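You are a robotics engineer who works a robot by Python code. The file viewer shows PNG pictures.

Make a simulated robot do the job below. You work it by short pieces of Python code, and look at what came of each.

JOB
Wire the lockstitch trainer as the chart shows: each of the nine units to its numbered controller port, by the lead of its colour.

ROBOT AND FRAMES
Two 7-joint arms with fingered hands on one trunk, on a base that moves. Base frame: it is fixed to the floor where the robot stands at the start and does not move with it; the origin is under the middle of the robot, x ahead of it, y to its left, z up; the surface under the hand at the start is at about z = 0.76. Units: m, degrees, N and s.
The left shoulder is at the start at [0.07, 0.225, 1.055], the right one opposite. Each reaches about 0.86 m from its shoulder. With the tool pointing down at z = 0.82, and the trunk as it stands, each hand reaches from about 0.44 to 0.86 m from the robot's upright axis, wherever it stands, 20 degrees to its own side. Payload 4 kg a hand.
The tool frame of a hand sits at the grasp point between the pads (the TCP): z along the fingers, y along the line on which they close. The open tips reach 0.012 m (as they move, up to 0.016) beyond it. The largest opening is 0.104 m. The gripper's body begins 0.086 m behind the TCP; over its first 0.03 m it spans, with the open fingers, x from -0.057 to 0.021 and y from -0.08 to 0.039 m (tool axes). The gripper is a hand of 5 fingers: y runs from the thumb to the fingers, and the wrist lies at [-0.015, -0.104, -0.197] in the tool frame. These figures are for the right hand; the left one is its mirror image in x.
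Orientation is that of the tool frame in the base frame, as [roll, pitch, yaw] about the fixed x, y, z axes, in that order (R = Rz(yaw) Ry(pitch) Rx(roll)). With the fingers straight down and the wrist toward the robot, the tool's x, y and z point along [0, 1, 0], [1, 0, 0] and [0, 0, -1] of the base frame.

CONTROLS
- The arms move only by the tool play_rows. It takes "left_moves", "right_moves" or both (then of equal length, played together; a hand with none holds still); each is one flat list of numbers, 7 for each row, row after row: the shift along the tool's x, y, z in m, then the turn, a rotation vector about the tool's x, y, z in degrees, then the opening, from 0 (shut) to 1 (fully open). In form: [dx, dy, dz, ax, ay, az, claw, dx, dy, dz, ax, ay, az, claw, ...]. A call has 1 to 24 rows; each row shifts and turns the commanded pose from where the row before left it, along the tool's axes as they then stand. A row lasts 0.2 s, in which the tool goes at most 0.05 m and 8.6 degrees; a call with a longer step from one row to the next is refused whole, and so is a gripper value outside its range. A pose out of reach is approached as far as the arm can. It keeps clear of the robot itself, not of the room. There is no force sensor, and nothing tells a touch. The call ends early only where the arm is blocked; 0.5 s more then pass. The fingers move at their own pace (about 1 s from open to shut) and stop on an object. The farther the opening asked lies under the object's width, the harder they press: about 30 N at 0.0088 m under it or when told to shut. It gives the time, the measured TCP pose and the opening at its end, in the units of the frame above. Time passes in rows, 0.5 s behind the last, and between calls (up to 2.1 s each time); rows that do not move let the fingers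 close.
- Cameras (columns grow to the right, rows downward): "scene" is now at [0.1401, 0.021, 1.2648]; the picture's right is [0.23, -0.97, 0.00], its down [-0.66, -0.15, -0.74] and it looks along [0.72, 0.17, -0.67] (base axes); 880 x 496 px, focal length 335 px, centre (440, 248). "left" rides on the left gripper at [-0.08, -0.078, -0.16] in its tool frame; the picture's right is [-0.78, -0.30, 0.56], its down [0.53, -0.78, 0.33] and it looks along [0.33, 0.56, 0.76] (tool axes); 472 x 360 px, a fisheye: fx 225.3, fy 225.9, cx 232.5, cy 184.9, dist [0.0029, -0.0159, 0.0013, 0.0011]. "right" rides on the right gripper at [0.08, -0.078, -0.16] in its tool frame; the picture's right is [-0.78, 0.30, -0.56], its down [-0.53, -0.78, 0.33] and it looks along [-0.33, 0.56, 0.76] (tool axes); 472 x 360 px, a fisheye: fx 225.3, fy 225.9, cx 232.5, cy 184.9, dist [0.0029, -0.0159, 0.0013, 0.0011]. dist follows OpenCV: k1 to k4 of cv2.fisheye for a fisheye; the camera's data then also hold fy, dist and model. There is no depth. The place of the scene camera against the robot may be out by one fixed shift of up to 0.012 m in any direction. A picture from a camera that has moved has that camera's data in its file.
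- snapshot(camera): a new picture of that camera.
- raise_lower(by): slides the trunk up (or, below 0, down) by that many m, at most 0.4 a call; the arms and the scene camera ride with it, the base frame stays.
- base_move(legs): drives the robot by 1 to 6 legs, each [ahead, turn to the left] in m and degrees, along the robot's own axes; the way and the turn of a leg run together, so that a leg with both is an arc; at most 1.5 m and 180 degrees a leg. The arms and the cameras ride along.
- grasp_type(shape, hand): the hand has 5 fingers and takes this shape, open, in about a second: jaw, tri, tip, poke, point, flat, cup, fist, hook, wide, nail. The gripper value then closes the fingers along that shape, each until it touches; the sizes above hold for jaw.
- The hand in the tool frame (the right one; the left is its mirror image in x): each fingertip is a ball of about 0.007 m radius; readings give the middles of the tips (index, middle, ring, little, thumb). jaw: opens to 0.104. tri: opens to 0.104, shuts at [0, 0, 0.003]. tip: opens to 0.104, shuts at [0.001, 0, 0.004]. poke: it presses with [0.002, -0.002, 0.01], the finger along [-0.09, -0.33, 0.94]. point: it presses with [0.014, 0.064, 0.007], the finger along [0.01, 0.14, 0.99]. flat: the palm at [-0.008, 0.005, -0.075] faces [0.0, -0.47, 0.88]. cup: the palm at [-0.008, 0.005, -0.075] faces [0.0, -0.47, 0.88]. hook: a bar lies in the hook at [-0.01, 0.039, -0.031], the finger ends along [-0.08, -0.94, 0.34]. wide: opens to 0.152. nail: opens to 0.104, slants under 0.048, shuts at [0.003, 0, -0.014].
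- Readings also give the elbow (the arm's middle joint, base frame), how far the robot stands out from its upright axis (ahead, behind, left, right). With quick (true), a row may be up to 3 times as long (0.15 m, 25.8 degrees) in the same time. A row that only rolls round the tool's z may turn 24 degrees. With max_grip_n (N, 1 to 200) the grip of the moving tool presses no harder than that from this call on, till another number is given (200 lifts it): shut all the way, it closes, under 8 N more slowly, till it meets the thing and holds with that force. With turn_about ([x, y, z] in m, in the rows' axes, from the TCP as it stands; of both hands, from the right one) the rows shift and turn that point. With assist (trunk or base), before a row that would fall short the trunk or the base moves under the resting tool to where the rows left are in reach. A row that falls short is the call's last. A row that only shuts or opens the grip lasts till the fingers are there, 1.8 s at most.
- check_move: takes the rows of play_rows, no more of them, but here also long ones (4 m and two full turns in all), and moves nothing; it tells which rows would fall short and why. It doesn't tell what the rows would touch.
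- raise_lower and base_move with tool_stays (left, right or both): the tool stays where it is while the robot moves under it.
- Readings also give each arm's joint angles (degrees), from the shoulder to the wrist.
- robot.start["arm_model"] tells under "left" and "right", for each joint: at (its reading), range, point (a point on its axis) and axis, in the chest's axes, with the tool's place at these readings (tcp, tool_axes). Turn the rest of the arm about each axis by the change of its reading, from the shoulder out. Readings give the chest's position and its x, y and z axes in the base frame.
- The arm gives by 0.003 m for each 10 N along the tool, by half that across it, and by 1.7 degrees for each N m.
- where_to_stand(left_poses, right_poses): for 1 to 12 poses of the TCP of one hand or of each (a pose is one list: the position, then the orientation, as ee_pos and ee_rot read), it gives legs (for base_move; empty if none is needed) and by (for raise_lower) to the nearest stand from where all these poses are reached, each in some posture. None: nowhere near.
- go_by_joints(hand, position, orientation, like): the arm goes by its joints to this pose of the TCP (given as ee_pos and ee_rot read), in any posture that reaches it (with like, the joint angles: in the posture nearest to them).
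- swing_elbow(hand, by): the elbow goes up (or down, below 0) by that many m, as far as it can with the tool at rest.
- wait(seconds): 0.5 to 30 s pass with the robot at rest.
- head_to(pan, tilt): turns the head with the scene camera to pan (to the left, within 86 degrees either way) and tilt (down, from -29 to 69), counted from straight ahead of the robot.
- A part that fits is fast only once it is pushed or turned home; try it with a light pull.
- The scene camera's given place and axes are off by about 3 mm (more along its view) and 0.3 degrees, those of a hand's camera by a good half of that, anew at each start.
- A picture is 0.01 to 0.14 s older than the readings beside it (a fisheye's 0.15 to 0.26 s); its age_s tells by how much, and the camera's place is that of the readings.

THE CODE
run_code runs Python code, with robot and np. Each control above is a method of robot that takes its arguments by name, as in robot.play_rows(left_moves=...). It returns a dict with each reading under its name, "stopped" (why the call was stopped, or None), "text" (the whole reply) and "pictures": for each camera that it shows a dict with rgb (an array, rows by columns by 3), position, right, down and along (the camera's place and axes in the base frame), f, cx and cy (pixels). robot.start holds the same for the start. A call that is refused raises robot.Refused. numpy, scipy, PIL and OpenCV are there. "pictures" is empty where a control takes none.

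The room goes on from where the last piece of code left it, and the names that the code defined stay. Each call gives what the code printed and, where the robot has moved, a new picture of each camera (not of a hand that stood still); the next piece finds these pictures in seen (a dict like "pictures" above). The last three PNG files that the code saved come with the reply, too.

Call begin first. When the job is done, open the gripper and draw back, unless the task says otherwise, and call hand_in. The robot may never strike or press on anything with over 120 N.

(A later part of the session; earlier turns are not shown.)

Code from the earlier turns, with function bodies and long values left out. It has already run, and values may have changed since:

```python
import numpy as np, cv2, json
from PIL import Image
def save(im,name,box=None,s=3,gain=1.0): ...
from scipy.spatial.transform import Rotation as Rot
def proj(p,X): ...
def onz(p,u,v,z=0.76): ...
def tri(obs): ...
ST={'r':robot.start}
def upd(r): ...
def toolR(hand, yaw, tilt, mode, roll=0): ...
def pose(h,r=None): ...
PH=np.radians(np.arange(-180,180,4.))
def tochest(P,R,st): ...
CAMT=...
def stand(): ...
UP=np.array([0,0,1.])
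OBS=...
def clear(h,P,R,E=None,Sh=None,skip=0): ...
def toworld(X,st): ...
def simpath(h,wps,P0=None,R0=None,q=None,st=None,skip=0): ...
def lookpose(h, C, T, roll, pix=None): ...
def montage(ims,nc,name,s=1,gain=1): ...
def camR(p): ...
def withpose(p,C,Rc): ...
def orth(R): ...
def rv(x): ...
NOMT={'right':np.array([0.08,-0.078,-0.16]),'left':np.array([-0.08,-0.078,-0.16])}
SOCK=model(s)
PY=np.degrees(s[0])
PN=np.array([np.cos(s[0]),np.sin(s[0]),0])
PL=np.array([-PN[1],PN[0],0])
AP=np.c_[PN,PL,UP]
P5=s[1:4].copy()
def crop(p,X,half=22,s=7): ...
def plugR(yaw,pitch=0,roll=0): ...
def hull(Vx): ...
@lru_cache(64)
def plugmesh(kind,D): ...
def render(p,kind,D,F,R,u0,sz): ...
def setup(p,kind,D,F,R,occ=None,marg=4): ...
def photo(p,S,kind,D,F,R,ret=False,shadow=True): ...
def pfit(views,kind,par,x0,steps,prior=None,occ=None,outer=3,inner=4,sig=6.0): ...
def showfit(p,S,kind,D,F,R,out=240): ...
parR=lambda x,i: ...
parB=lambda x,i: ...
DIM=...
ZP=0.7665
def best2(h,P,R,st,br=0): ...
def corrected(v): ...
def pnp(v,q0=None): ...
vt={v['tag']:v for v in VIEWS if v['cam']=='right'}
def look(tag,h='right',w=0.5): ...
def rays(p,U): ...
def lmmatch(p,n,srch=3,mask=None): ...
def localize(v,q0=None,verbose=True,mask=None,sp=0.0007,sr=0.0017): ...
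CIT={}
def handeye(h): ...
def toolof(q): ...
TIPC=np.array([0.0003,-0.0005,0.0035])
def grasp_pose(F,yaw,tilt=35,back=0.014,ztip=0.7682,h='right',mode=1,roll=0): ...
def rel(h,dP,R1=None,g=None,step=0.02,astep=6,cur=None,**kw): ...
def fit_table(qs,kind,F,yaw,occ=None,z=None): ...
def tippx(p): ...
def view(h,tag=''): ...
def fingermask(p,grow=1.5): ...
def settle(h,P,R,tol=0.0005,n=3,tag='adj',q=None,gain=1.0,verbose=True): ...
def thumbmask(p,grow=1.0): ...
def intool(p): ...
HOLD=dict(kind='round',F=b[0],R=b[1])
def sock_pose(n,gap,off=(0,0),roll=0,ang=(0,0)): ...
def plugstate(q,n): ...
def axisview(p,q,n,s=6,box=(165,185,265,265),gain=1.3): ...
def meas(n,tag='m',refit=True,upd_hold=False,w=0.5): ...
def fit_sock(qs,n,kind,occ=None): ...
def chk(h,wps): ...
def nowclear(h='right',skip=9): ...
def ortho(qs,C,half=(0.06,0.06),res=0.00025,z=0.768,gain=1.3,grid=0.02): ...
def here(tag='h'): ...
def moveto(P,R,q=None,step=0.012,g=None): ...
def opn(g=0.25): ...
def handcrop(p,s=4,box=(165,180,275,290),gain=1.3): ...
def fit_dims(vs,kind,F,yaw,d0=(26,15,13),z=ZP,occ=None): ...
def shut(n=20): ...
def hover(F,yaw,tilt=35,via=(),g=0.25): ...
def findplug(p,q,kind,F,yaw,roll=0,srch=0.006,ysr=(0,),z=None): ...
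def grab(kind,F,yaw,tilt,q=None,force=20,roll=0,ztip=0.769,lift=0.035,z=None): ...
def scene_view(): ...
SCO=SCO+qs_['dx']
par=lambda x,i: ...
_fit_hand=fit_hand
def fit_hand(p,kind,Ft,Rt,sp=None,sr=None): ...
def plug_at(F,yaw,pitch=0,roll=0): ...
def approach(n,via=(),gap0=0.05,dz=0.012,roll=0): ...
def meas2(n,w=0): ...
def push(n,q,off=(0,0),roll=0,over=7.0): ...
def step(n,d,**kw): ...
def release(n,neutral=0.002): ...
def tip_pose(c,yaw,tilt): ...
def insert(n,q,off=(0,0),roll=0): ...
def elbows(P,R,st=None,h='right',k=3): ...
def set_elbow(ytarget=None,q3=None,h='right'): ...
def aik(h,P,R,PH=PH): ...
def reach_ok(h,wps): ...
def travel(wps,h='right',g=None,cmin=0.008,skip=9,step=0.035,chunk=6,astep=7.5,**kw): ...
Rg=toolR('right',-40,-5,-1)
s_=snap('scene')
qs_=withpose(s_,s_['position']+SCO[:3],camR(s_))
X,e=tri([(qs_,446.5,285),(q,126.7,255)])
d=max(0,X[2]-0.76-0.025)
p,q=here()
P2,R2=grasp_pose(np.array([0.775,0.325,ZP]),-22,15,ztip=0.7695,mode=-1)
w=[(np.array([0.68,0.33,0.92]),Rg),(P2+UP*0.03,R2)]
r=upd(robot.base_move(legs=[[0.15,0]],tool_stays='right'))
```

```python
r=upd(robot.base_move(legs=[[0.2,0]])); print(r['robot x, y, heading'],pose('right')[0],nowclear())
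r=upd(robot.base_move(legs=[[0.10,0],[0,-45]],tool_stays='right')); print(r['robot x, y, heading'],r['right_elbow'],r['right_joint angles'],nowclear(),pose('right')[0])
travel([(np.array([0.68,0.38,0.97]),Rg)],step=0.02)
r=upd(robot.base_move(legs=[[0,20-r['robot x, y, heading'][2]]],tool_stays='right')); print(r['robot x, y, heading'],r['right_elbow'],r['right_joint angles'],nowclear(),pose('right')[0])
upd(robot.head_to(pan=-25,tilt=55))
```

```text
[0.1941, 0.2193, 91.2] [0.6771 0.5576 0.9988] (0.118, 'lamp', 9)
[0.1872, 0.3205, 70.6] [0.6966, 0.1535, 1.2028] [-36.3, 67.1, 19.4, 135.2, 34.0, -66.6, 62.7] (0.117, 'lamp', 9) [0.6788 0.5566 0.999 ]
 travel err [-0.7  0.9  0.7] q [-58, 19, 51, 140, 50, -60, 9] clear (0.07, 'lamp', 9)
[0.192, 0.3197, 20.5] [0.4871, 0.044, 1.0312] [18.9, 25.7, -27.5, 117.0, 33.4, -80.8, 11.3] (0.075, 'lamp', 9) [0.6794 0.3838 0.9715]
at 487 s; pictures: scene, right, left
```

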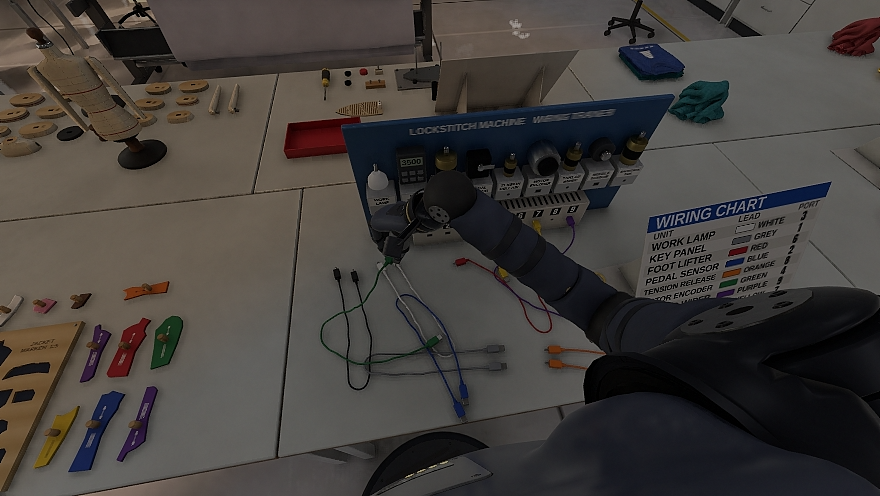

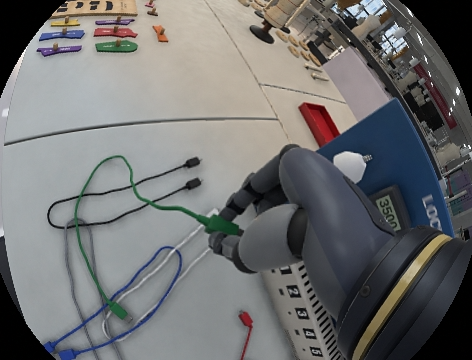

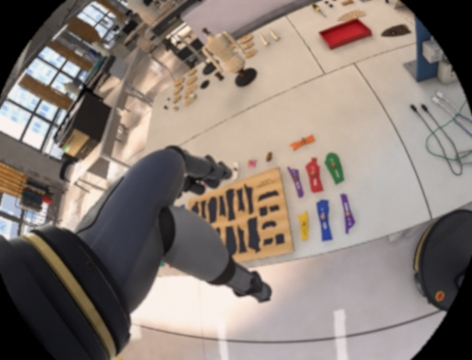

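```python
P2,R2=grasp_pose(np.array([0.748,0.303,ZP]),-33,-5,ztip=0.7695,mode=-1)
travel([(P2+UP*0.07,R2),(P2+UP*0.015,R2)],step=0.018); p,q=here(); moveto(P2,R2,q,0.005); p,q=here(); ims=[handcrop(p)]; print((toolof(q)[0]-P2)*1000)
opn(0.16); opn(0.25); p,q=here(); ims.append(handcrop(p)); rel('right',UP*0.04,step=0.013)
travel([tip_pose([0.70,0.29,0.85],95,5),(np.array([0.69,0.27,0.85]),toolR('right',40,20,1)),(np.array([0.70,0.30,0.82]),toolR('right',-5,30,1))]); p,q=here('top')
montage(ims+[cv2.resize(ortho([q],[0.74,0.31],(0.055,0.055)),(440,440))],3,'a.png')
```

```text
travel err [0.6 0.9 0.6] q [13, 30, -27, 84, 50, -50, -22] clear (0.049, 'ctl', 9)
[ 0.6552  0.3873 -0.0822]
 travel err [-0.4 -0.9  2.2] q [9, -3, -28, 83, -43, -106, 146] clear (0.089, 'table', 9)
at 505 s; pictures: scene, right, a.png
```

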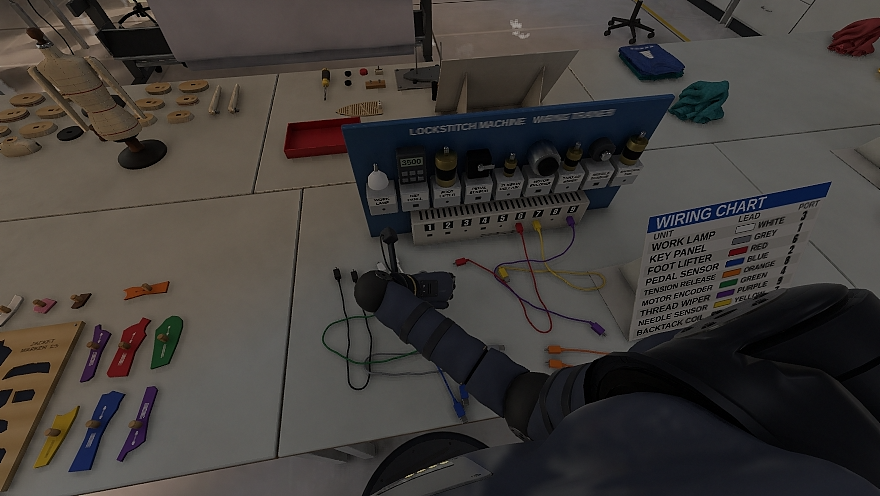

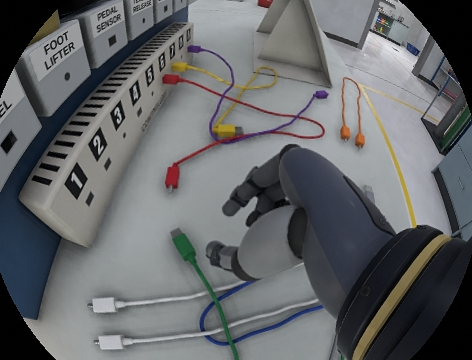

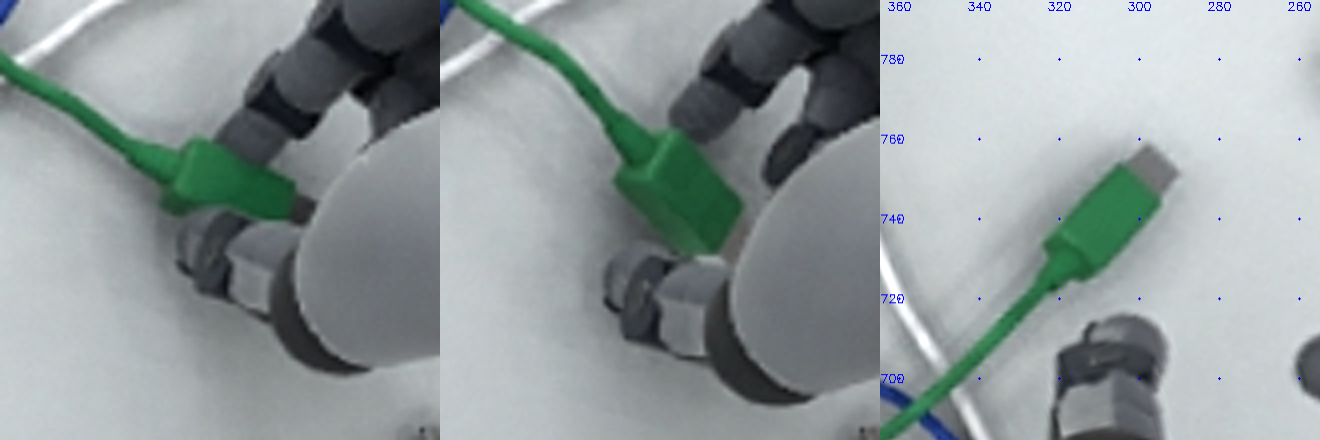

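```python
def fit_free(pqs,kind,F,yaw,pitch=0,roll=0,z=None):
    z=ZP if z is None else z
    par=lambda x,i:(DIM[kind],x[:3]/1000,plugR(*x[3:]))
    x0=np.array([F[0]*1000,F[1]*1000,z*1000,yaw,pitch,roll])
    x,sd,rms,Ss=pfit([q for p,q in pqs],kind,par,x0,[.2,.2,.2,.6,.8,1],occ=[fingermask(p) for p,q in pqs],prior=lambda x:(x-x0)/[9,9,3,20,8,15],outer=4)
    print(' free fit',np.round(x,1),'sd',np.round(sd,1),'rms',rms)
    return x,[showfit(q,S,kind,*par(x,0)) for (p,q),S in zip(pqs,Ss)]
pqs=[(p,q)]
travel([(np.array([0.70,0.275,0.82]),toolR('right',40,25,1))]); pqs.insert(0,here('top'))
x,ims=fit_free(pqs,'rect',[0.749,0.300],-42); montage(ims,2,'a.png')
```

```text
travel err [-1.  -2.  -1.8] q [-1, 21, -34, 105, -25, -83, 118] clear (0.091, 'table', 9)
 free fit [747.5 301.8 766.7 -44.2  16.   -0.9] sd [0.1 0.1 0.4 0.2 0.6 0.9] rms 0.95
at 507 s; pictures: scene, right, a.png
```

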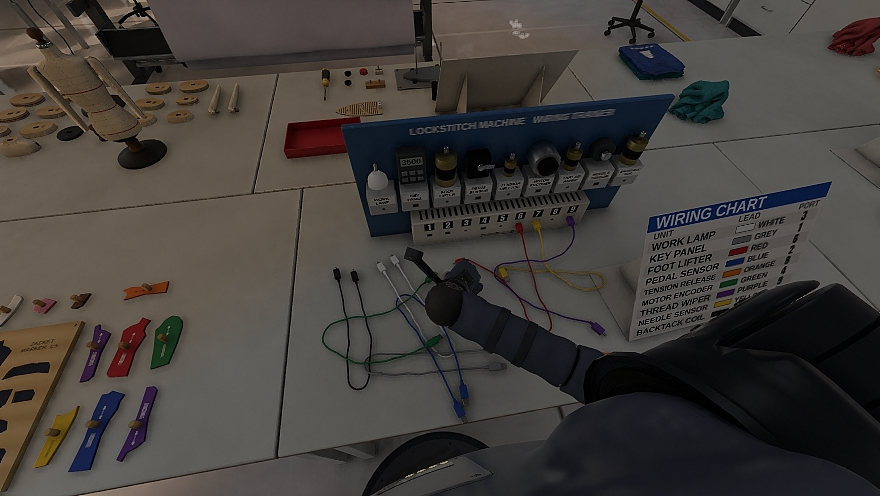

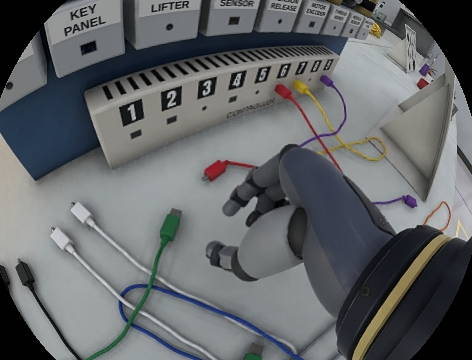

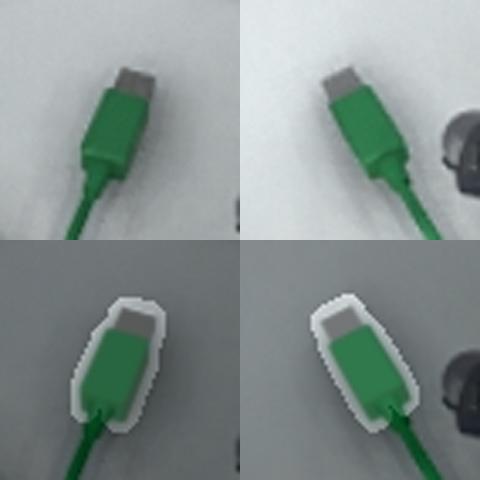

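```python
def grasp_full(F,yaw,pitch,tilt,back=0.014,roll=0):
    Rp=plugR(yaw,pitch,roll); R=Rp@toolR('right',0,tilt,1); c=np.array(F)+Rp@[-back,0,0.0015]; c[2]=max(c[2],0.769)
    return c-R@TIPC,R
def refit(p,q,kind,F,yaw,pitch,roll,occ,sg=(4,4,5)):
    par=lambda x,i:(DIM[kind],np.r_[x[:2]/1000,F[2]],plugR(x[2],pitch,roll)); x0=np.array([F[0]*1000,F[1]*1000,yaw])
    x,sd,rms,Ss=pfit([q],kind,par,x0,[.2,.2,.5],occ=[occ],prior=lambda x:(x-x0)/sg)
    print(' refit',np.round(x,1),'rms',rms); return par(x,0)[1],x[2],showfit(q,Ss[0],kind,*par(x,0))
def grab(kind,F,yaw,tilt,pitch=0,roll=0,force=26,lift=0.035,via=(),back=0.014,g=0.25):
    hr=roll-90*round(roll/90)
    P,R=grasp_full(F,yaw,pitch,tilt,back,hr)
    travel(list(via)+[(P+UP*0.03,R),(P+UP*0.015,R)],step=0.025,chunk=4,g=g); p,q=here()
    moveto(P,R,q,0.007); p,q=here('down')
    F,yaw,im0=refit(p,q,kind,F,yaw,pitch,roll,fingermask(p)); P,R=grasp_full(F,yaw,pitch,tilt,back,hr)
    e=P-toolof(q)[0]; print(' off',np.round(-e*1000,1))
    if np.linalg.norm(e[:2])>0.0012 or abs(e[2])>0.0015 or abs(Rot.from_matrix(R@toolof(q)[1].T).magnitude())>0.04:
        moveto(P,R,q); p,q=here('down'); print(' off',np.round((toolof(q)[0]-P)*1000,1))
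    if toolof(q)[0][2]-P[2]>0.0028: print('HIGH'); montage([handcrop(p,5)],1,'a.png'); return None
    d=shut(force); p,q=here('closed'); Pt,Rt=toolof(q)
    F1,y1,im1=refit(p,q,kind,F,yaw,pitch,roll,thumbmask(p),(3,3,3))
    HOLD.update(kind=kind,F=Rt.T@(F1-Pt),R=Rt.T@plugR(y1,pitch,roll))
    rel('right',UP*lift,step=0.009); p,q=here('lift')
    c=fit_hand(p,kind,HOLD['F'],HOLD['R']); HOLD.update(F=c[0],R=c[1]); print(' hold F',np.round(c[0]*1000,1))
    Image.fromarray(np.hstack([im0,im1,c[2]])).save('a.png'); return p,q
F=x[:3]/1000; P,R=grasp_full(F,x[3],x[4],35); print(reach_ok('right',[(P+UP*0.03,R),(P,R)]),simpath('right',[(P+UP*0.03,R),(P,R)],skip=9))
```

```text
(False, "right hand would fall short: row 2 (row 2: the arm would meet the robot's body; short by 0.014 m and 0.0 degrees; another posture of the arm reaches the last pose; with assist the robot looks for a place from which the rows are in reach)\nright ") {'ok': np.False_, 'margin': 0, 'jump': 13, 'clear': (0.001, 'lamp', 13), 'q': array([  42.,  -17.,   15.,   27.,  -50., -101.,  172.])}
at 507 s; pictures: scene
```

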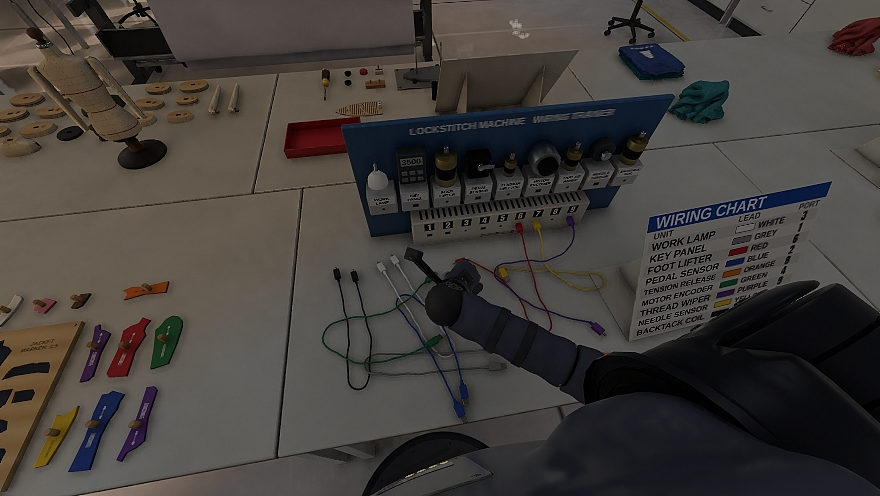

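```python
LEGS=np.array([[0.447,0.593],[0.436,0.697],[0.5426,-0.706]])
def score(P,R,st):
    o=aik('right',*tochest(P,R,st),PH[::2])
    if o is None: return -99
    Q,M,El,W=o; Q=Q[:,0]; m=np.minimum.reduce([M[:,0],Q[:,3]-22,Q[:,1]+18,60-Q[:,2],Q[:,2]+110]); return m.max()
def search(T,xs=(0.1,0.14,0.18,0.22),ys=(0.3,0.38,0.46,0.54,0.62),hds=(-15,0,15,30),zs=(1.15,1.22,1.3),n=8):
    res=[]
    for st in [(x,y,hd,z) for x in xs for y in ys for hd in hds for z in zs]:
        if np.linalg.norm(LEGS-st[:2],axis=1).min()<0.325: continue
        ms=[score(P,R,st) for P,R in T]; res.append((min(ms),st,np.round(ms)))
    res.sort(key=lambda a:-a[0])
    for a in res[:n]: print(a[1],a[2])
ins=lambda n,tilt=35:(SOCK[n]-PN*0.017,toolR('right',PY,tilt,1))
Fga,yga,pga=x[:3]/1000,x[3],x[4]
T=[grasp_full(Fga,yga,pga,40),ins('p4',40),ins('p5'),grasp_pose([0.778,0.52,ZP],17),ins('p1',38),ins('u1')]
search(T); print(clear('right',*T[0],skip=9))
```

```text
(0.1, 0.54, 30, 1.3) [20. 41. 34. 30. 40. 25.]
(0.1, 0.62, 30, 1.3) [22. 32. 20. 36. 44. 31.]
(0.1, 0.46, 30, 1.3) [17. 42. 42. 24. 34. 22.]
(0.1, 0.62, 15, 1.22) [16. 40. 30. 33. 43. 23.]
(0.1, 0.62, 30, 1.22) [16. 45. 39. 33. 43. 25.]
(0.14, 0.46, 30, 1.3) [16. 40. 45. 25. 33. 20.]
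(0.14, 0.38, 30, 1.3) [15. 37. 42. 16. 30. 17.]
(0.1, 0.54, 30, 1.22) [14. 45. 49. 28. 38. 21.]
(0.004, 'lamp', 13)
at 507 s; pictures: none, as the robot has not moved
```

```python
def drive(x,y,hd,back=False):
    x0,y0,h0=ST['r']['robot x, y, heading']; wr=lambda a:(a+180)%360-180
    d=np.hypot(x-x0,y-y0); a=np.degrees(np.arctan2(y-y0,x-x0))
    if back: a+=180; d=-d
    r=upd(robot.base_move(legs=[[0,float(wr(a-h0))],[float(d),0],[0,float(wr(hd-a))]])); print(' at',r['robot x, y, heading'],np.round(stand(),3))
travel([(np.array([0.68,0.27,0.98]),toolR('right',50,35,1))])
drive(0.10,0.54,30)
upd(robot.head_to(pan=-42,tilt=50))
```

```text
travel err [ 1.4 -0.5 -0.6] q [-3, 31, -28, 136, -16, -90, 107] clear (0.181, 'units', 10)
STOPPED: stopped in leg 2: the robot was blocked (the scanner: something stands in the base's way); the commanded pose is now the measured one
 at [0.1572, 0.4055, 112.0] [  0.156   0.405 112.117   1.313]
at 518 s; pictures: scene, right, left
```

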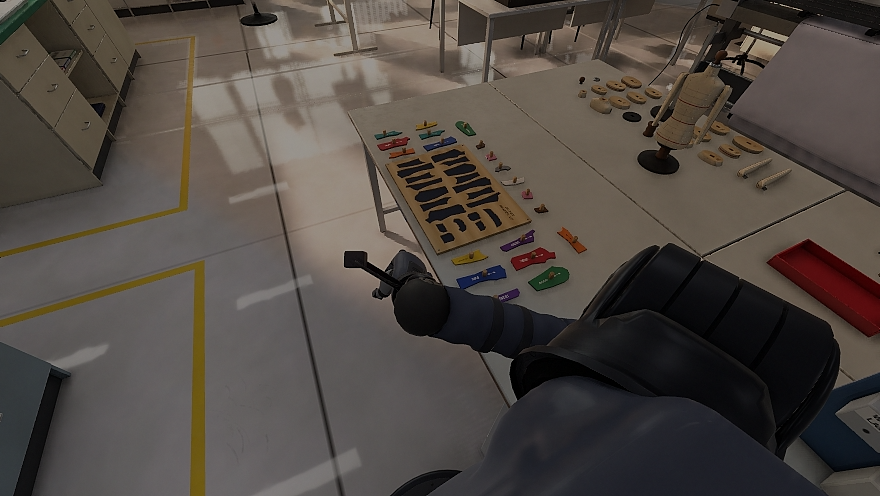

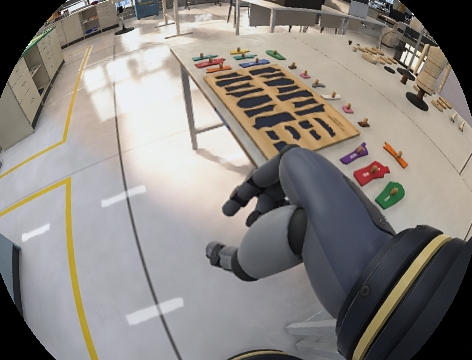

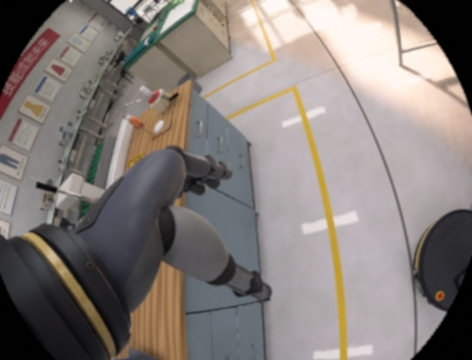

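```python
p=seen['right']; save(p['rgb'],'a.png',(200,280,380,360),5,1.3)
r=upd(robot.base_move(legs=[[0,28],[0.11,0]])); print(r['robot x, y, heading'])
upd(robot.head_to(pan=-86,tilt=62))
```

```text
STOPPED: stopped in leg 1: the robot was blocked (the scanner: something stands in the base's way); the commanded pose is now the measured one
[0.1592, 0.4028, 113.4]
at 522 s; pictures: scene, right, left, a.png
```

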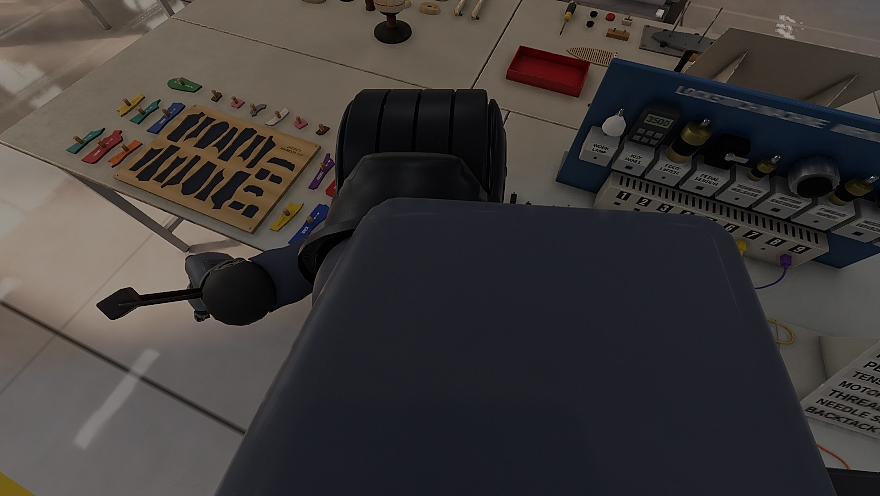

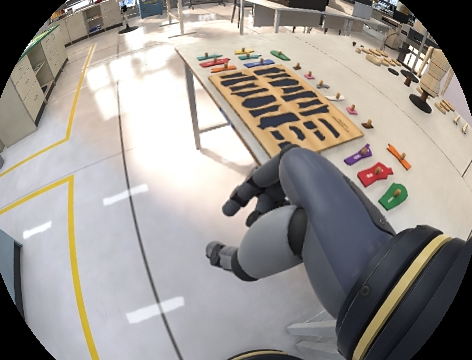

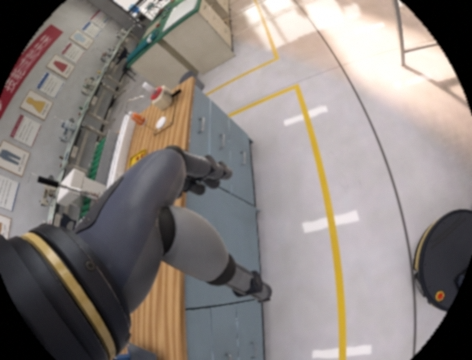

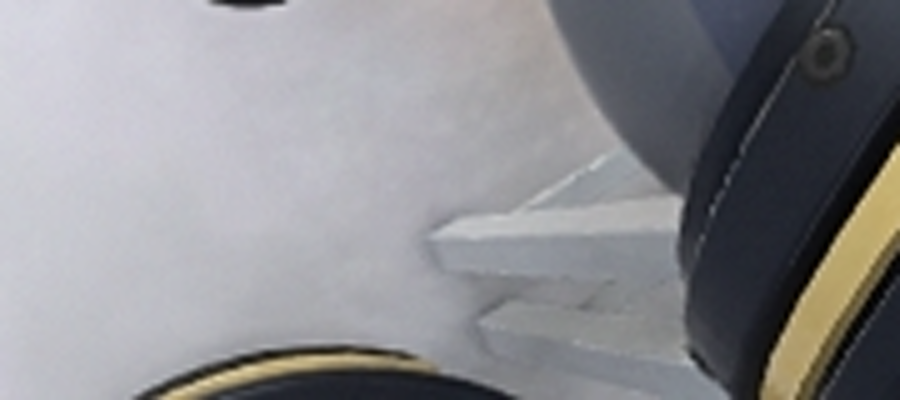

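```python
print(ST['r']['text'][:300])
for uv in [(285.5,327.5),(288,334),(295.5,344.5),(298,351)]: X=onz(p,*uv,0.0); print(X,np.linalg.norm(X[:2]-[0.158,0.404]))
r=upd(robot.base_move(legs=[[-0.09,0]])); print(r['robot x, y, heading'])
```

```text
clock: 521.8
left_ee_pos: [-0.4945, 0.5184, 1.3255]
left_ee_rot: [-179.9, 0.1, -157.3]
left_grip_width: 0.1037
left_shape: jaw
left_fingertips: [[-0.006, 0.0586, 0.0031], [0.0107, 0.0594, 0.0037], [0.0282, 0.0604, -0.0004], [0.0427, 0.0571, -0.0189], [-0.0006, -0.0591, 0.0019]]
left_joint angles: [6
[0.4025 0.693  0.    ] 0.37852874294384714
[0.4005 0.6556 0.    ] 0.34943684064839703
[0.4128 0.586  0.    ] 0.3131215402392823
[0.4107 0.5471 0.    ] 0.2904068576408343
[0.1911, 0.3242, 112.8]
at 524 s; pictures: scene, right, left
```

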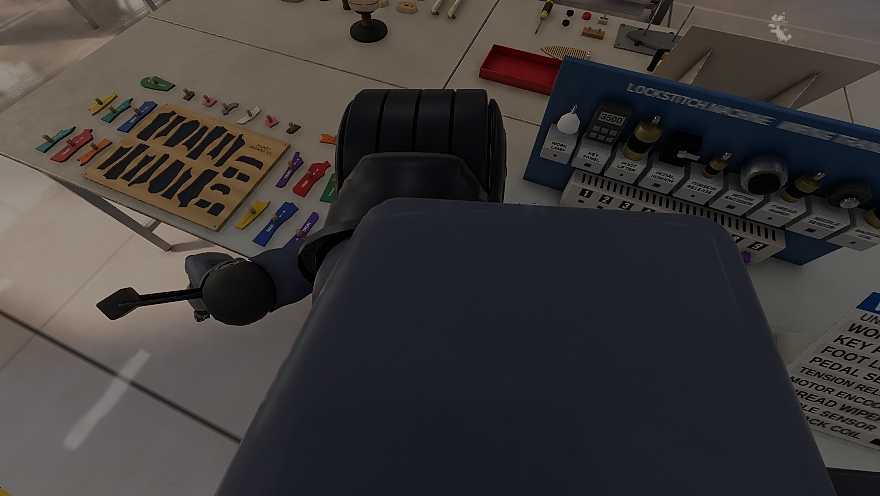

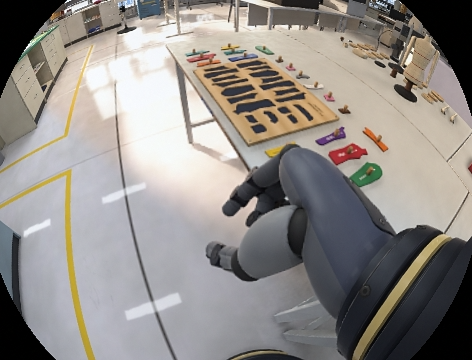

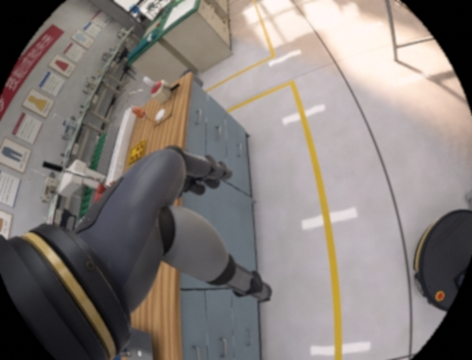

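```python
LEGS=np.array([[0.411,0.547],[0.413,0.586],[0.40,0.655],[0.402,0.693],[0.51,-0.68]])
r=upd(robot.base_move(legs=[[0,24],[0.145,0],[0,-47],[0.10,0],[0,-60]])); print(r['robot x, y, heading'],np.round(stand(),3))
upd(robot.head_to(pan=-42,tilt=50))
```

```text
[0.085, 0.5143, 31.8] [ 0.083  0.521 31.697  1.312]
at 533 s; pictures: scene, right, left
```

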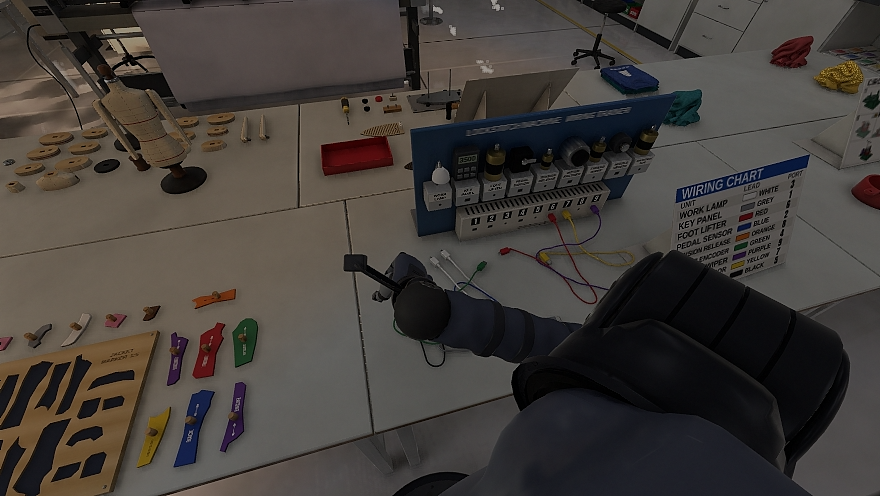

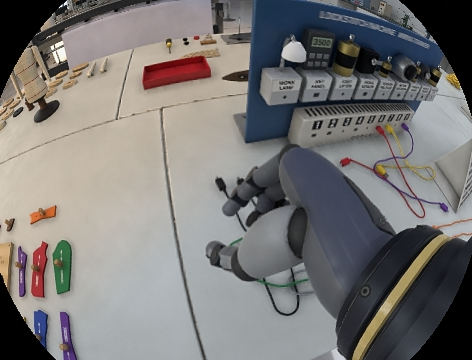

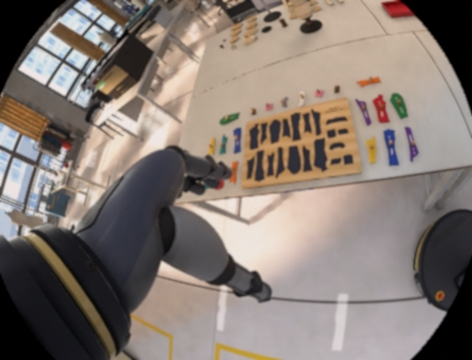

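```python
p,q=here(); qs_=scene_view()
def ov(q,X,C,half=30,s=7,g=1.3):
    im=np.clip(crop(q,C,half,s)*g,0,255).astype(np.uint8); u0=proj(q,C)-half
    for u in (proj(q,X)-u0)*s: cv2.circle(im,(int(round(u[0])),int(round(u[1]))),1,(255,0,255),-1)
    return im
a=np.linspace(0,2*np.pi,40)[:,None]; C=P5+AP@[-0.007,0.297,0.203]; X=C+0.021*(np.cos(a)*PN+np.sin(a)*PL)
ims=[ov(v,X,C+UP*0.015) for v in (q,vt['s13']['ref'],vt['t2']['ref'])]
P,R=toolof(q); Cc=P+R@[0.085,-0.087,-0.172]; d=Cc-qs_['position']; e1=np.cross(d,UP); e1/=np.linalg.norm(e1); e2=np.cross(d,e1); e2/=np.linalg.norm(e2)
ims.append(ov(qs_,Cc+0.022*(np.cos(a)*e1+np.sin(a)*e2),Cc,g=2.5)); montage(ims,4,'a.png',0.9)
```

```text
loc sc n 30 shift [-0.5  0.4 -0.5] [-0.01 -0.02 -0.01] sd [1.21 0.97 1.09] res 0.04
at 534 s; pictures: scene, a.png
```

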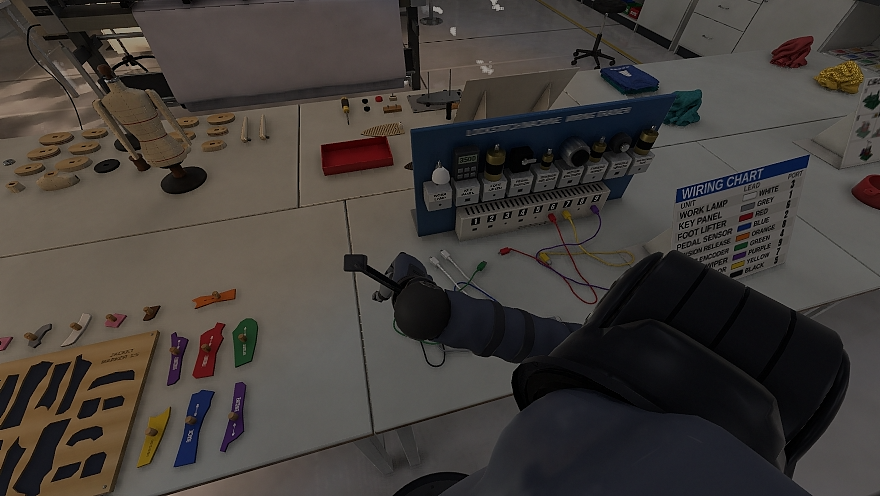

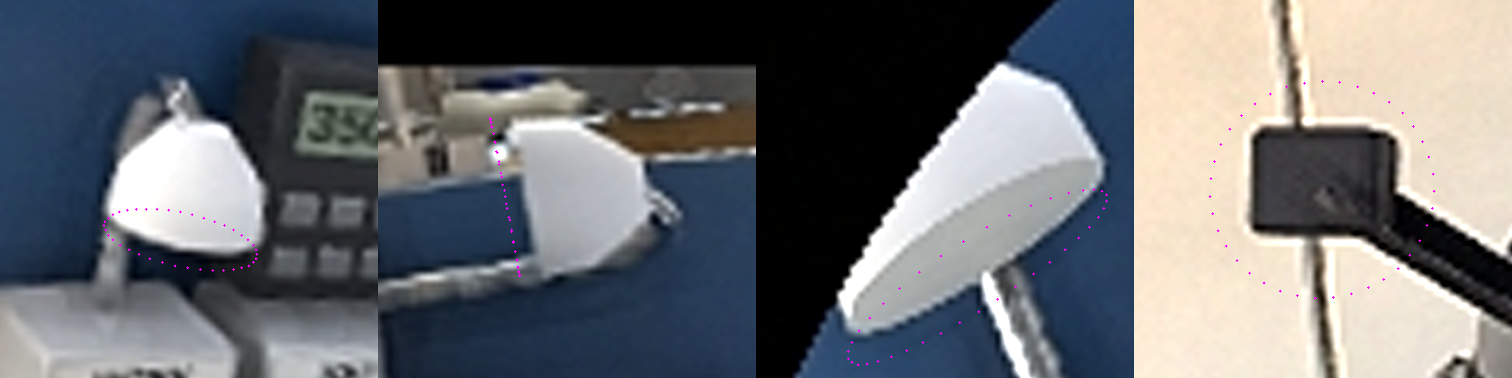

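```python
OBS['lamp']=(P5+AP@[-0.006,0.297,0.228],AP,np.array([0.021,0.021,0.02]))
via=[(np.array([0.68,0.40,0.88]),toolR('right',20,30,1)),(np.array([0.69,0.32,0.82]),toolR('right',-25,25,1))]
P,R=grasp_full(Fga,yga,pga,38); print(simpath('right',via+[(P+UP*0.03,R),(P,R)],skip=9))
o=grab('rect',Fga,yga,38,pitch=pga,via=via,lift=0.02)
```

```text
{'ok': np.True_, 'margin': 8, 'jump': 12, 'clear': (0.006, 'lamp', 13), 'q': array([ 30.,  15.,  12.,  43., -29., -99., 156.])}
Traceback (most recent call last):
  File "code104", line 5, in <module>
    o=grab('rect',Fga,yga,38,pitch=pga,via=via,lift=0.02)
  File "code97", line 12, in grab
    travel(list(via)+[(P+UP*0.03,R),(P+UP*0.015,R)],step=0.025,chunk=4,g=g); p,q=here()
    ~~~~~~^^^^^^^^^^^^^^^^^^^^^^^^^^^^^^^^^^^^^^^^^^^^^^^^^^^^^^^^^^^^^^^^^
  File "code82", line 11, in travel
    if 'clear' not in s or s['clear'][0]<cmin: raise RuntimeError('path: %s'%s)
                                               ^^^^^^^^^^^^^^^^^^^^^^^^^^^^^^^^
RuntimeError: path: {'ok': np.True_, 'margin': 8, 'jump': 12, 'clear': (0.006, 'lamp', 13), 'q': array([  29.,   15.,   12.,   48.,  -29., -102.,  154.])}
at 534 s; pictures: scene
```

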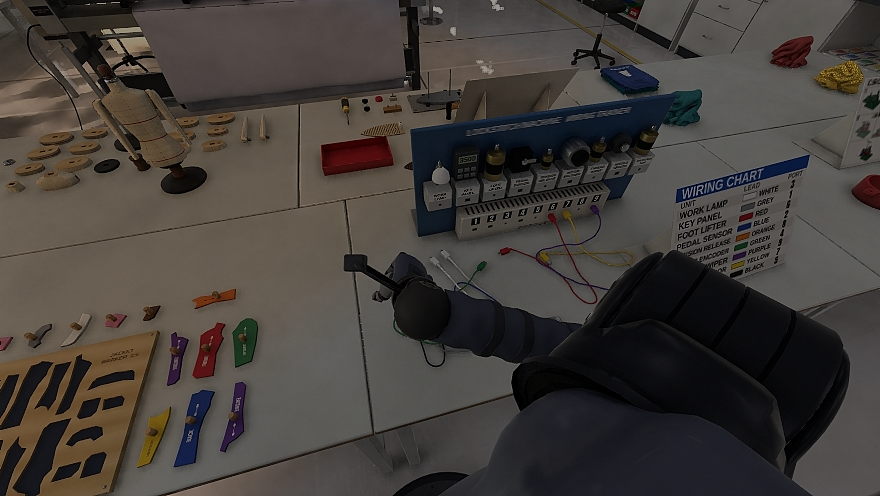

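```python
o=grab('rect',Fga,yga,42,pitch=pga,via=via,lift=0.02)
```

```text
Traceback (most recent call last):
  File "code105", line 2, in <module>
    o=grab('rect',Fga,yga,42,pitch=pga,via=via,lift=0.02)
  File "code97", line 12, in grab
    travel(list(via)+[(P+UP*0.03,R),(P+UP*0.015,R)],step=0.025,chunk=4,g=g); p,q=here()
    ~~~~~~^^^^^^^^^^^^^^^^^^^^^^^^^^^^^^^^^^^^^^^^^^^^^^^^^^^^^^^^^^^^^^^^^
  File "code82", line 11, in travel
    if 'clear' not in s or s['clear'][0]<cmin: raise RuntimeError('path: %s'%s)
                                               ^^^^^^^^^^^^^^^^^^^^^^^^^^^^^^^^
RuntimeError: path: {'ok': np.True_, 'margin': 9, 'jump': 11, 'clear': (0.004, 'lamp', 13), 'q': array([  28.,   14.,   11.,   49.,  -32., -101.,  157.])}
at 534 s; pictures: scene
```

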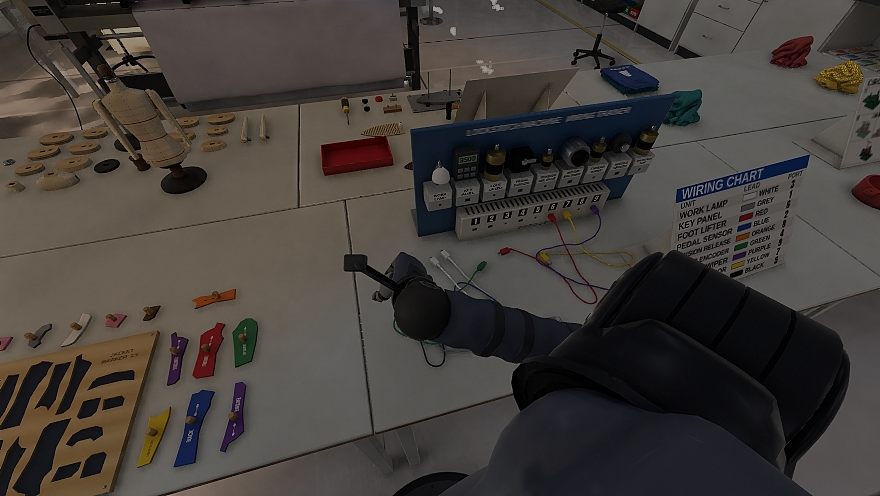

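```python
def grab(kind,F,yaw,tilt,pitch=0,roll=0,force=26,lift=0.035,via=(),back=0.014,g=0.25,pre=(0,0,0.03)):
    hr=roll-90*round(roll/90)
    P,R=grasp_full(F,yaw,pitch,tilt,back,hr)
    travel(list(via)+[(P+np.array(pre),R),(P+UP*0.015,R)],step=0.025,chunk=4,g=g); p,q=here()
    moveto(P,R,q,0.007); p,q=here('down')
    F,yaw,im0=refit(p,q,kind,F,yaw,pitch,roll,fingermask(p)); P,R=grasp_full(F,yaw,pitch,tilt,back,hr)
    e=P-toolof(q)[0]; print(' off',np.round(-e*1000,1))
    if np.linalg.norm(e[:2])>0.0012 or abs(e[2])>0.0015 or abs(Rot.from_matrix(R@toolof(q)[1].T).magnitude())>0.04:
        moveto(P,R,q); p,q=here('down'); print(' off',np.round((toolof(q)[0]-P)*1000,1))
    if toolof(q)[0][2]-P[2]>0.0028: print('HIGH'); montage([handcrop(p,5)],1,'a.png'); return None
    d=shut(force); p,q=here('closed'); Pt,Rt=toolof(q)
    F1,y1,im1=refit(p,q,kind,F,yaw,pitch,roll,thumbmask(p),(3,3,3))
    HOLD.update(kind=kind,F=Rt.T@(F1-Pt),R=Rt.T@plugR(y1,pitch,roll))
    rel('right',UP*lift,step=0.009); p,q=here('lift')
    c=fit_hand(p,kind,HOLD['F'],HOLD['R']); HOLD.update(F=c[0],R=c[1]); print(' hold F',np.round(c[0]*1000,1))
    Image.fromarray(np.hstack([im0,im1,c[2]])).save('a.png'); return p,q
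o=grab('rect',Fga,yga,36,pitch=pga,via=via,lift=0.016,pre=(-0.018,0,0.028))
```

```text
Traceback (most recent call last):
  File "code106", line 18, in <module>
    o=grab('rect',Fga,yga,36,pitch=pga,via=via,lift=0.016,pre=(-0.018,0,0.028))
  File "code106", line 5, in grab
    travel(list(via)+[(P+np.array(pre),R),(P+UP*0.015,R)],step=0.025,chunk=4,g=g); p,q=here()
    ~~~~~~^^^^^^^^^^^^^^^^^^^^^^^^^^^^^^^^^^^^^^^^^^^^^^^^^^^^^^^^^^^^^^^^^^^^^^^
  File "code82", line 11, in travel
    if 'clear' not in s or s['clear'][0]<cmin: raise RuntimeError('path: %s'%s)
                                               ^^^^^^^^^^^^^^^^^^^^^^^^^^^^^^^^
RuntimeError: path: {'ok': np.True_, 'margin': 7, 'jump': 10, 'clear': (0.006, 'units', 13), 'q': array([  30.,   15.,   12.,   47.,  -28., -102.,  153.])}
at 534 s; pictures: scene
```

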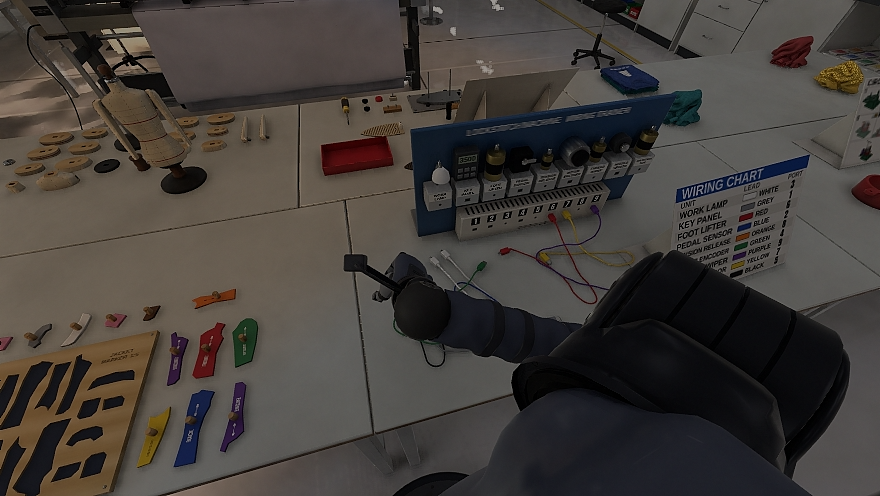

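```python
o=grab('rect',Fga,yga,39,pitch=pga,via=via,lift=0.016,pre=(-0.018,0,0.028))
```

```text
travel err [-1.   1.9  2.4] q [29, 14, 12, 49, -30, -102, 155] clear (0.014, 'lamp', 13)
 refit [747.  302.2 -44.2] rms 1.55
 off [ 0.7 -2.  -0.5]
 off [ 0.2 -0.2 -0.4]
 shut w 0.008 tips [0.0013 0.0121 0.0044] [-0.0007 -0.0112  0.0031]
 refit [746.6 301.3 -43. ] rms 1.74
 in hand d [ 1.8 -1.4 -0.   0.6  0.3 -3.7] sd [0.1 0.1 0.1 0.6 0.5 0.4] rms 2.23
 hold F [11.6  2.5 14.2]
at 548 s; pictures: scene, right, a.png
```

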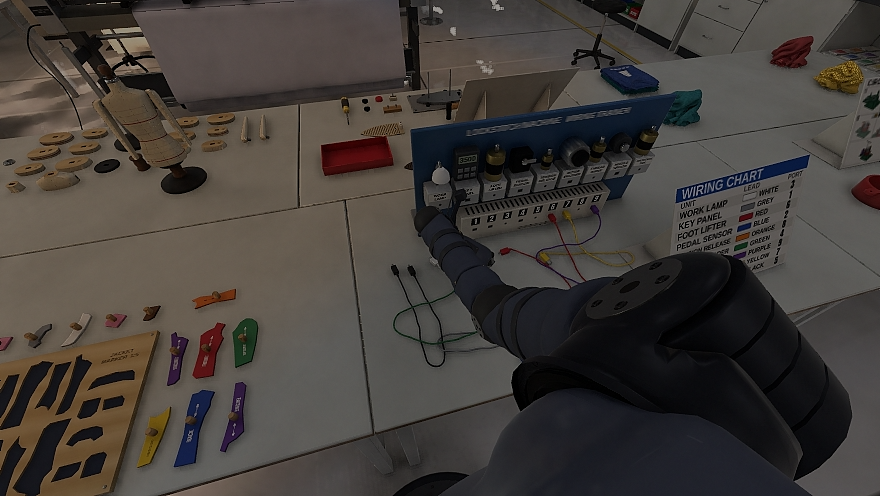

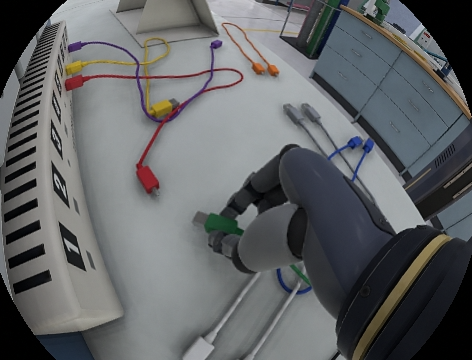

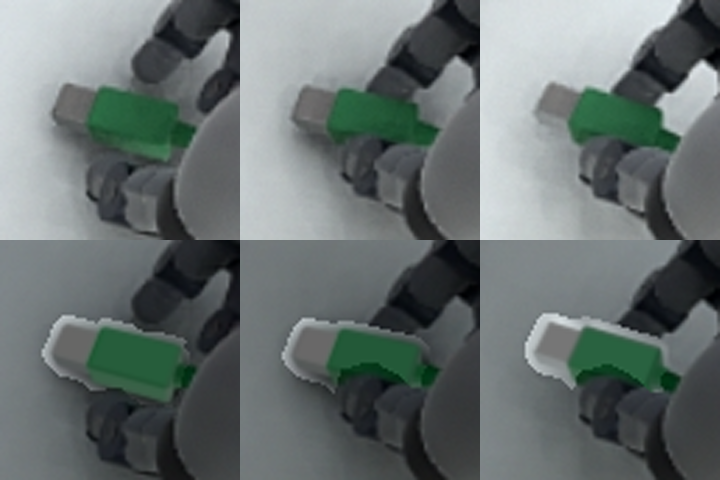

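```python
via=[plug_at([0.735,0.28,0.80],-25,8),plug_at([0.77,0.21,0.825],-5)]
print(simpath('right',via+[sock_pose('p4',0.04),sock_pose('p4',-0.014)],skip=9))
p,q=approach('p4',via,gap0=0.04)
```

```text
{'ok': np.True_, 'margin': 14, 'jump': 11, 'clear': (0.018, 'lamp', 13), 'q': array([  4.,  38.,   4.,  60., -15., -50., 134.])}
 travel err [-0.2  0.8 -0.2] q [-2, 35, 10, 68, -16, -52, 132] clear (0.063, 'table', 9)
 in hand d [-1.   0.3 -0.   0.1  0.2  4.7] sd [0.1 0.1 0.1 0.6 0.5 0.5] rms 2.14
 tip in/left/up [-15.1   2.3  -1.2] yaw/pitch/roll [4.5 0.4 0.3]
at 552 s; pictures: scene, right, a.png
```

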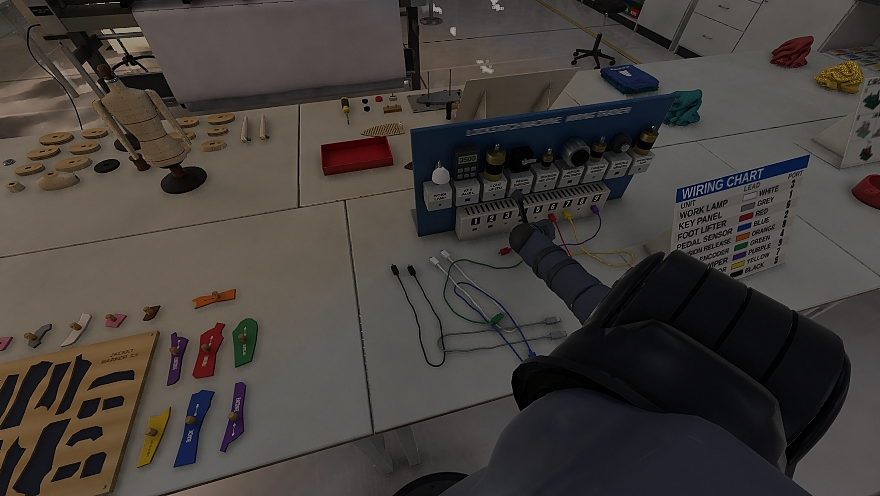

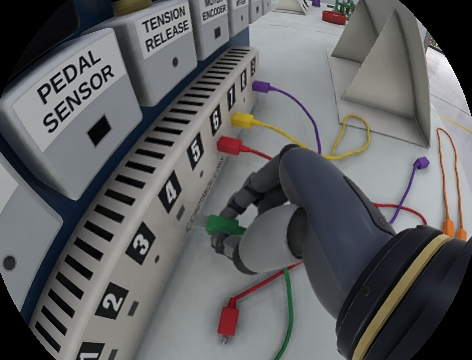

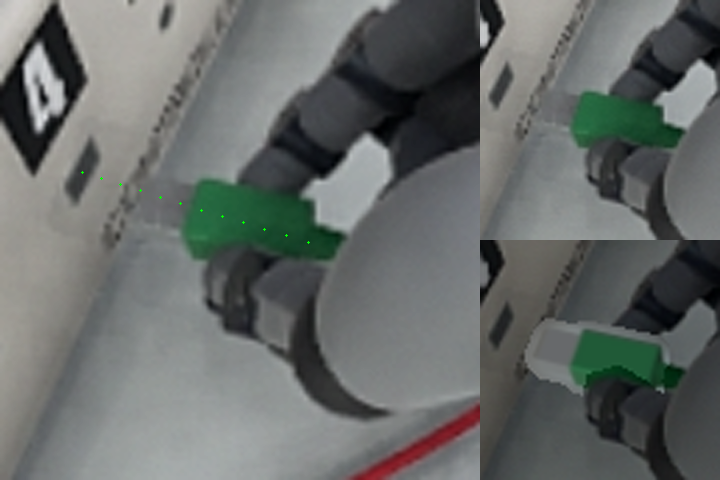

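```python
ok=insert('p4',q); print(ok)
if ok: p,q=release('p4',HOLD['neutral'])
```

```text
tip in/left/up [-3.3  0.  -0.3] yaw/pitch/roll [-0.3  0.2  0.4]
BLOCKED at face
 cmd:hand/plug(left,up) 0:0.3/0.6(-0.6,0.4) 4:1.9/1.6(-0.5,0.1) 7:3.2/1.9(-1.8,0.2) 11:3.9/1.9(-2.2,-0.3) slip [-1.8 -0.1  5.9]
False
at 560 s; pictures: scene, right, b.png
```

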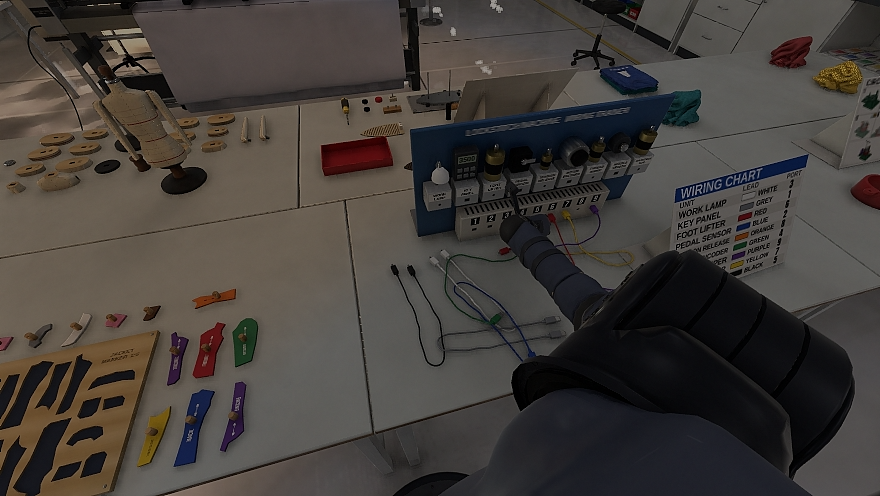

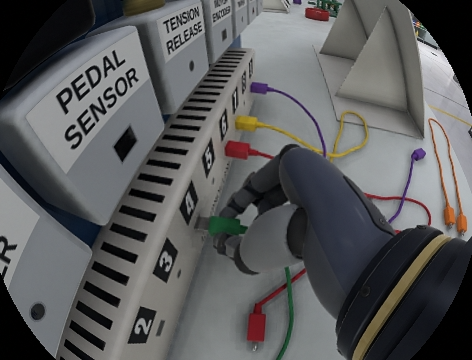

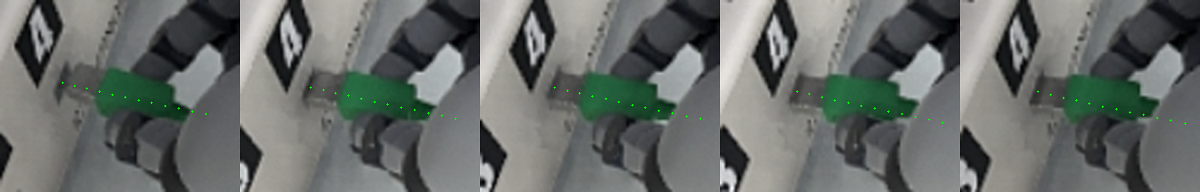

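```python
rel('right',-PN*0.016+PL*-0.001,step=0.003); p,q=here('pre')
c=_fit_hand(p,'rect',HOLD['F'],HOLD['R'],(1.5,1.5,0.15),(1.0,6,5)); plugstate(q,'p4')
CIT['left']=(NOMT['left'].copy(),orth(CAMT['left'][1]))
T=SOCK['p4']-PN*0.02; res=[]
for cx in (0.55,0.6,0.65,0.7):
  for cy in (0.52,0.58,0.66,0.74):
    for cz in (0.87,0.93):
      for roll in (-120,-90,-60,-30,0,30,60):
        P,R=lookpose('left',np.array([cx,cy,cz]),T,roll,pix=(300,150)); o=aik('left',*tochest(P,R,stand()),PH[::3])
        if o is None: continue
        Q,M,El,W=o; m=np.minimum(M[:,0],Q[:,0,3]-15); i=m.argmax()
        if m[i]>12:
            cl=clear('left',P,R,toworld(El[i],stand()))
            if cl[0]>0.03: res.append((round(np.linalg.norm(T-[cx,cy,cz]),3),cx,cy,cz,roll,round(m[i]),cl,np.round(Q[i,0]).astype(int).tolist()))
res.sort()
for a in res[:8]: print(a)
```

```text
in hand d [  3.4  -0.6  -0.    0.5  -7.2 -12.8] sd [0.2 0.2 0.1 0.9 1.1 0.5] rms 2.42
 tip in/left/up [-5.6  0.1 -1. ] yaw/pitch/roll [-0.3  0.2  0.4]
(np.float64(0.592), 0.55, 0.66, 0.93, -120, 17, (0.049, 'table', 10), [34, -6, -82, 49, 143, -27, 37])
(np.float64(0.661), 0.55, 0.74, 0.93, -120, 24, (0.051, 'table', 10), [33, 1, -73, 51, 134, -40, 41])
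at 563 s; pictures: scene, right
```

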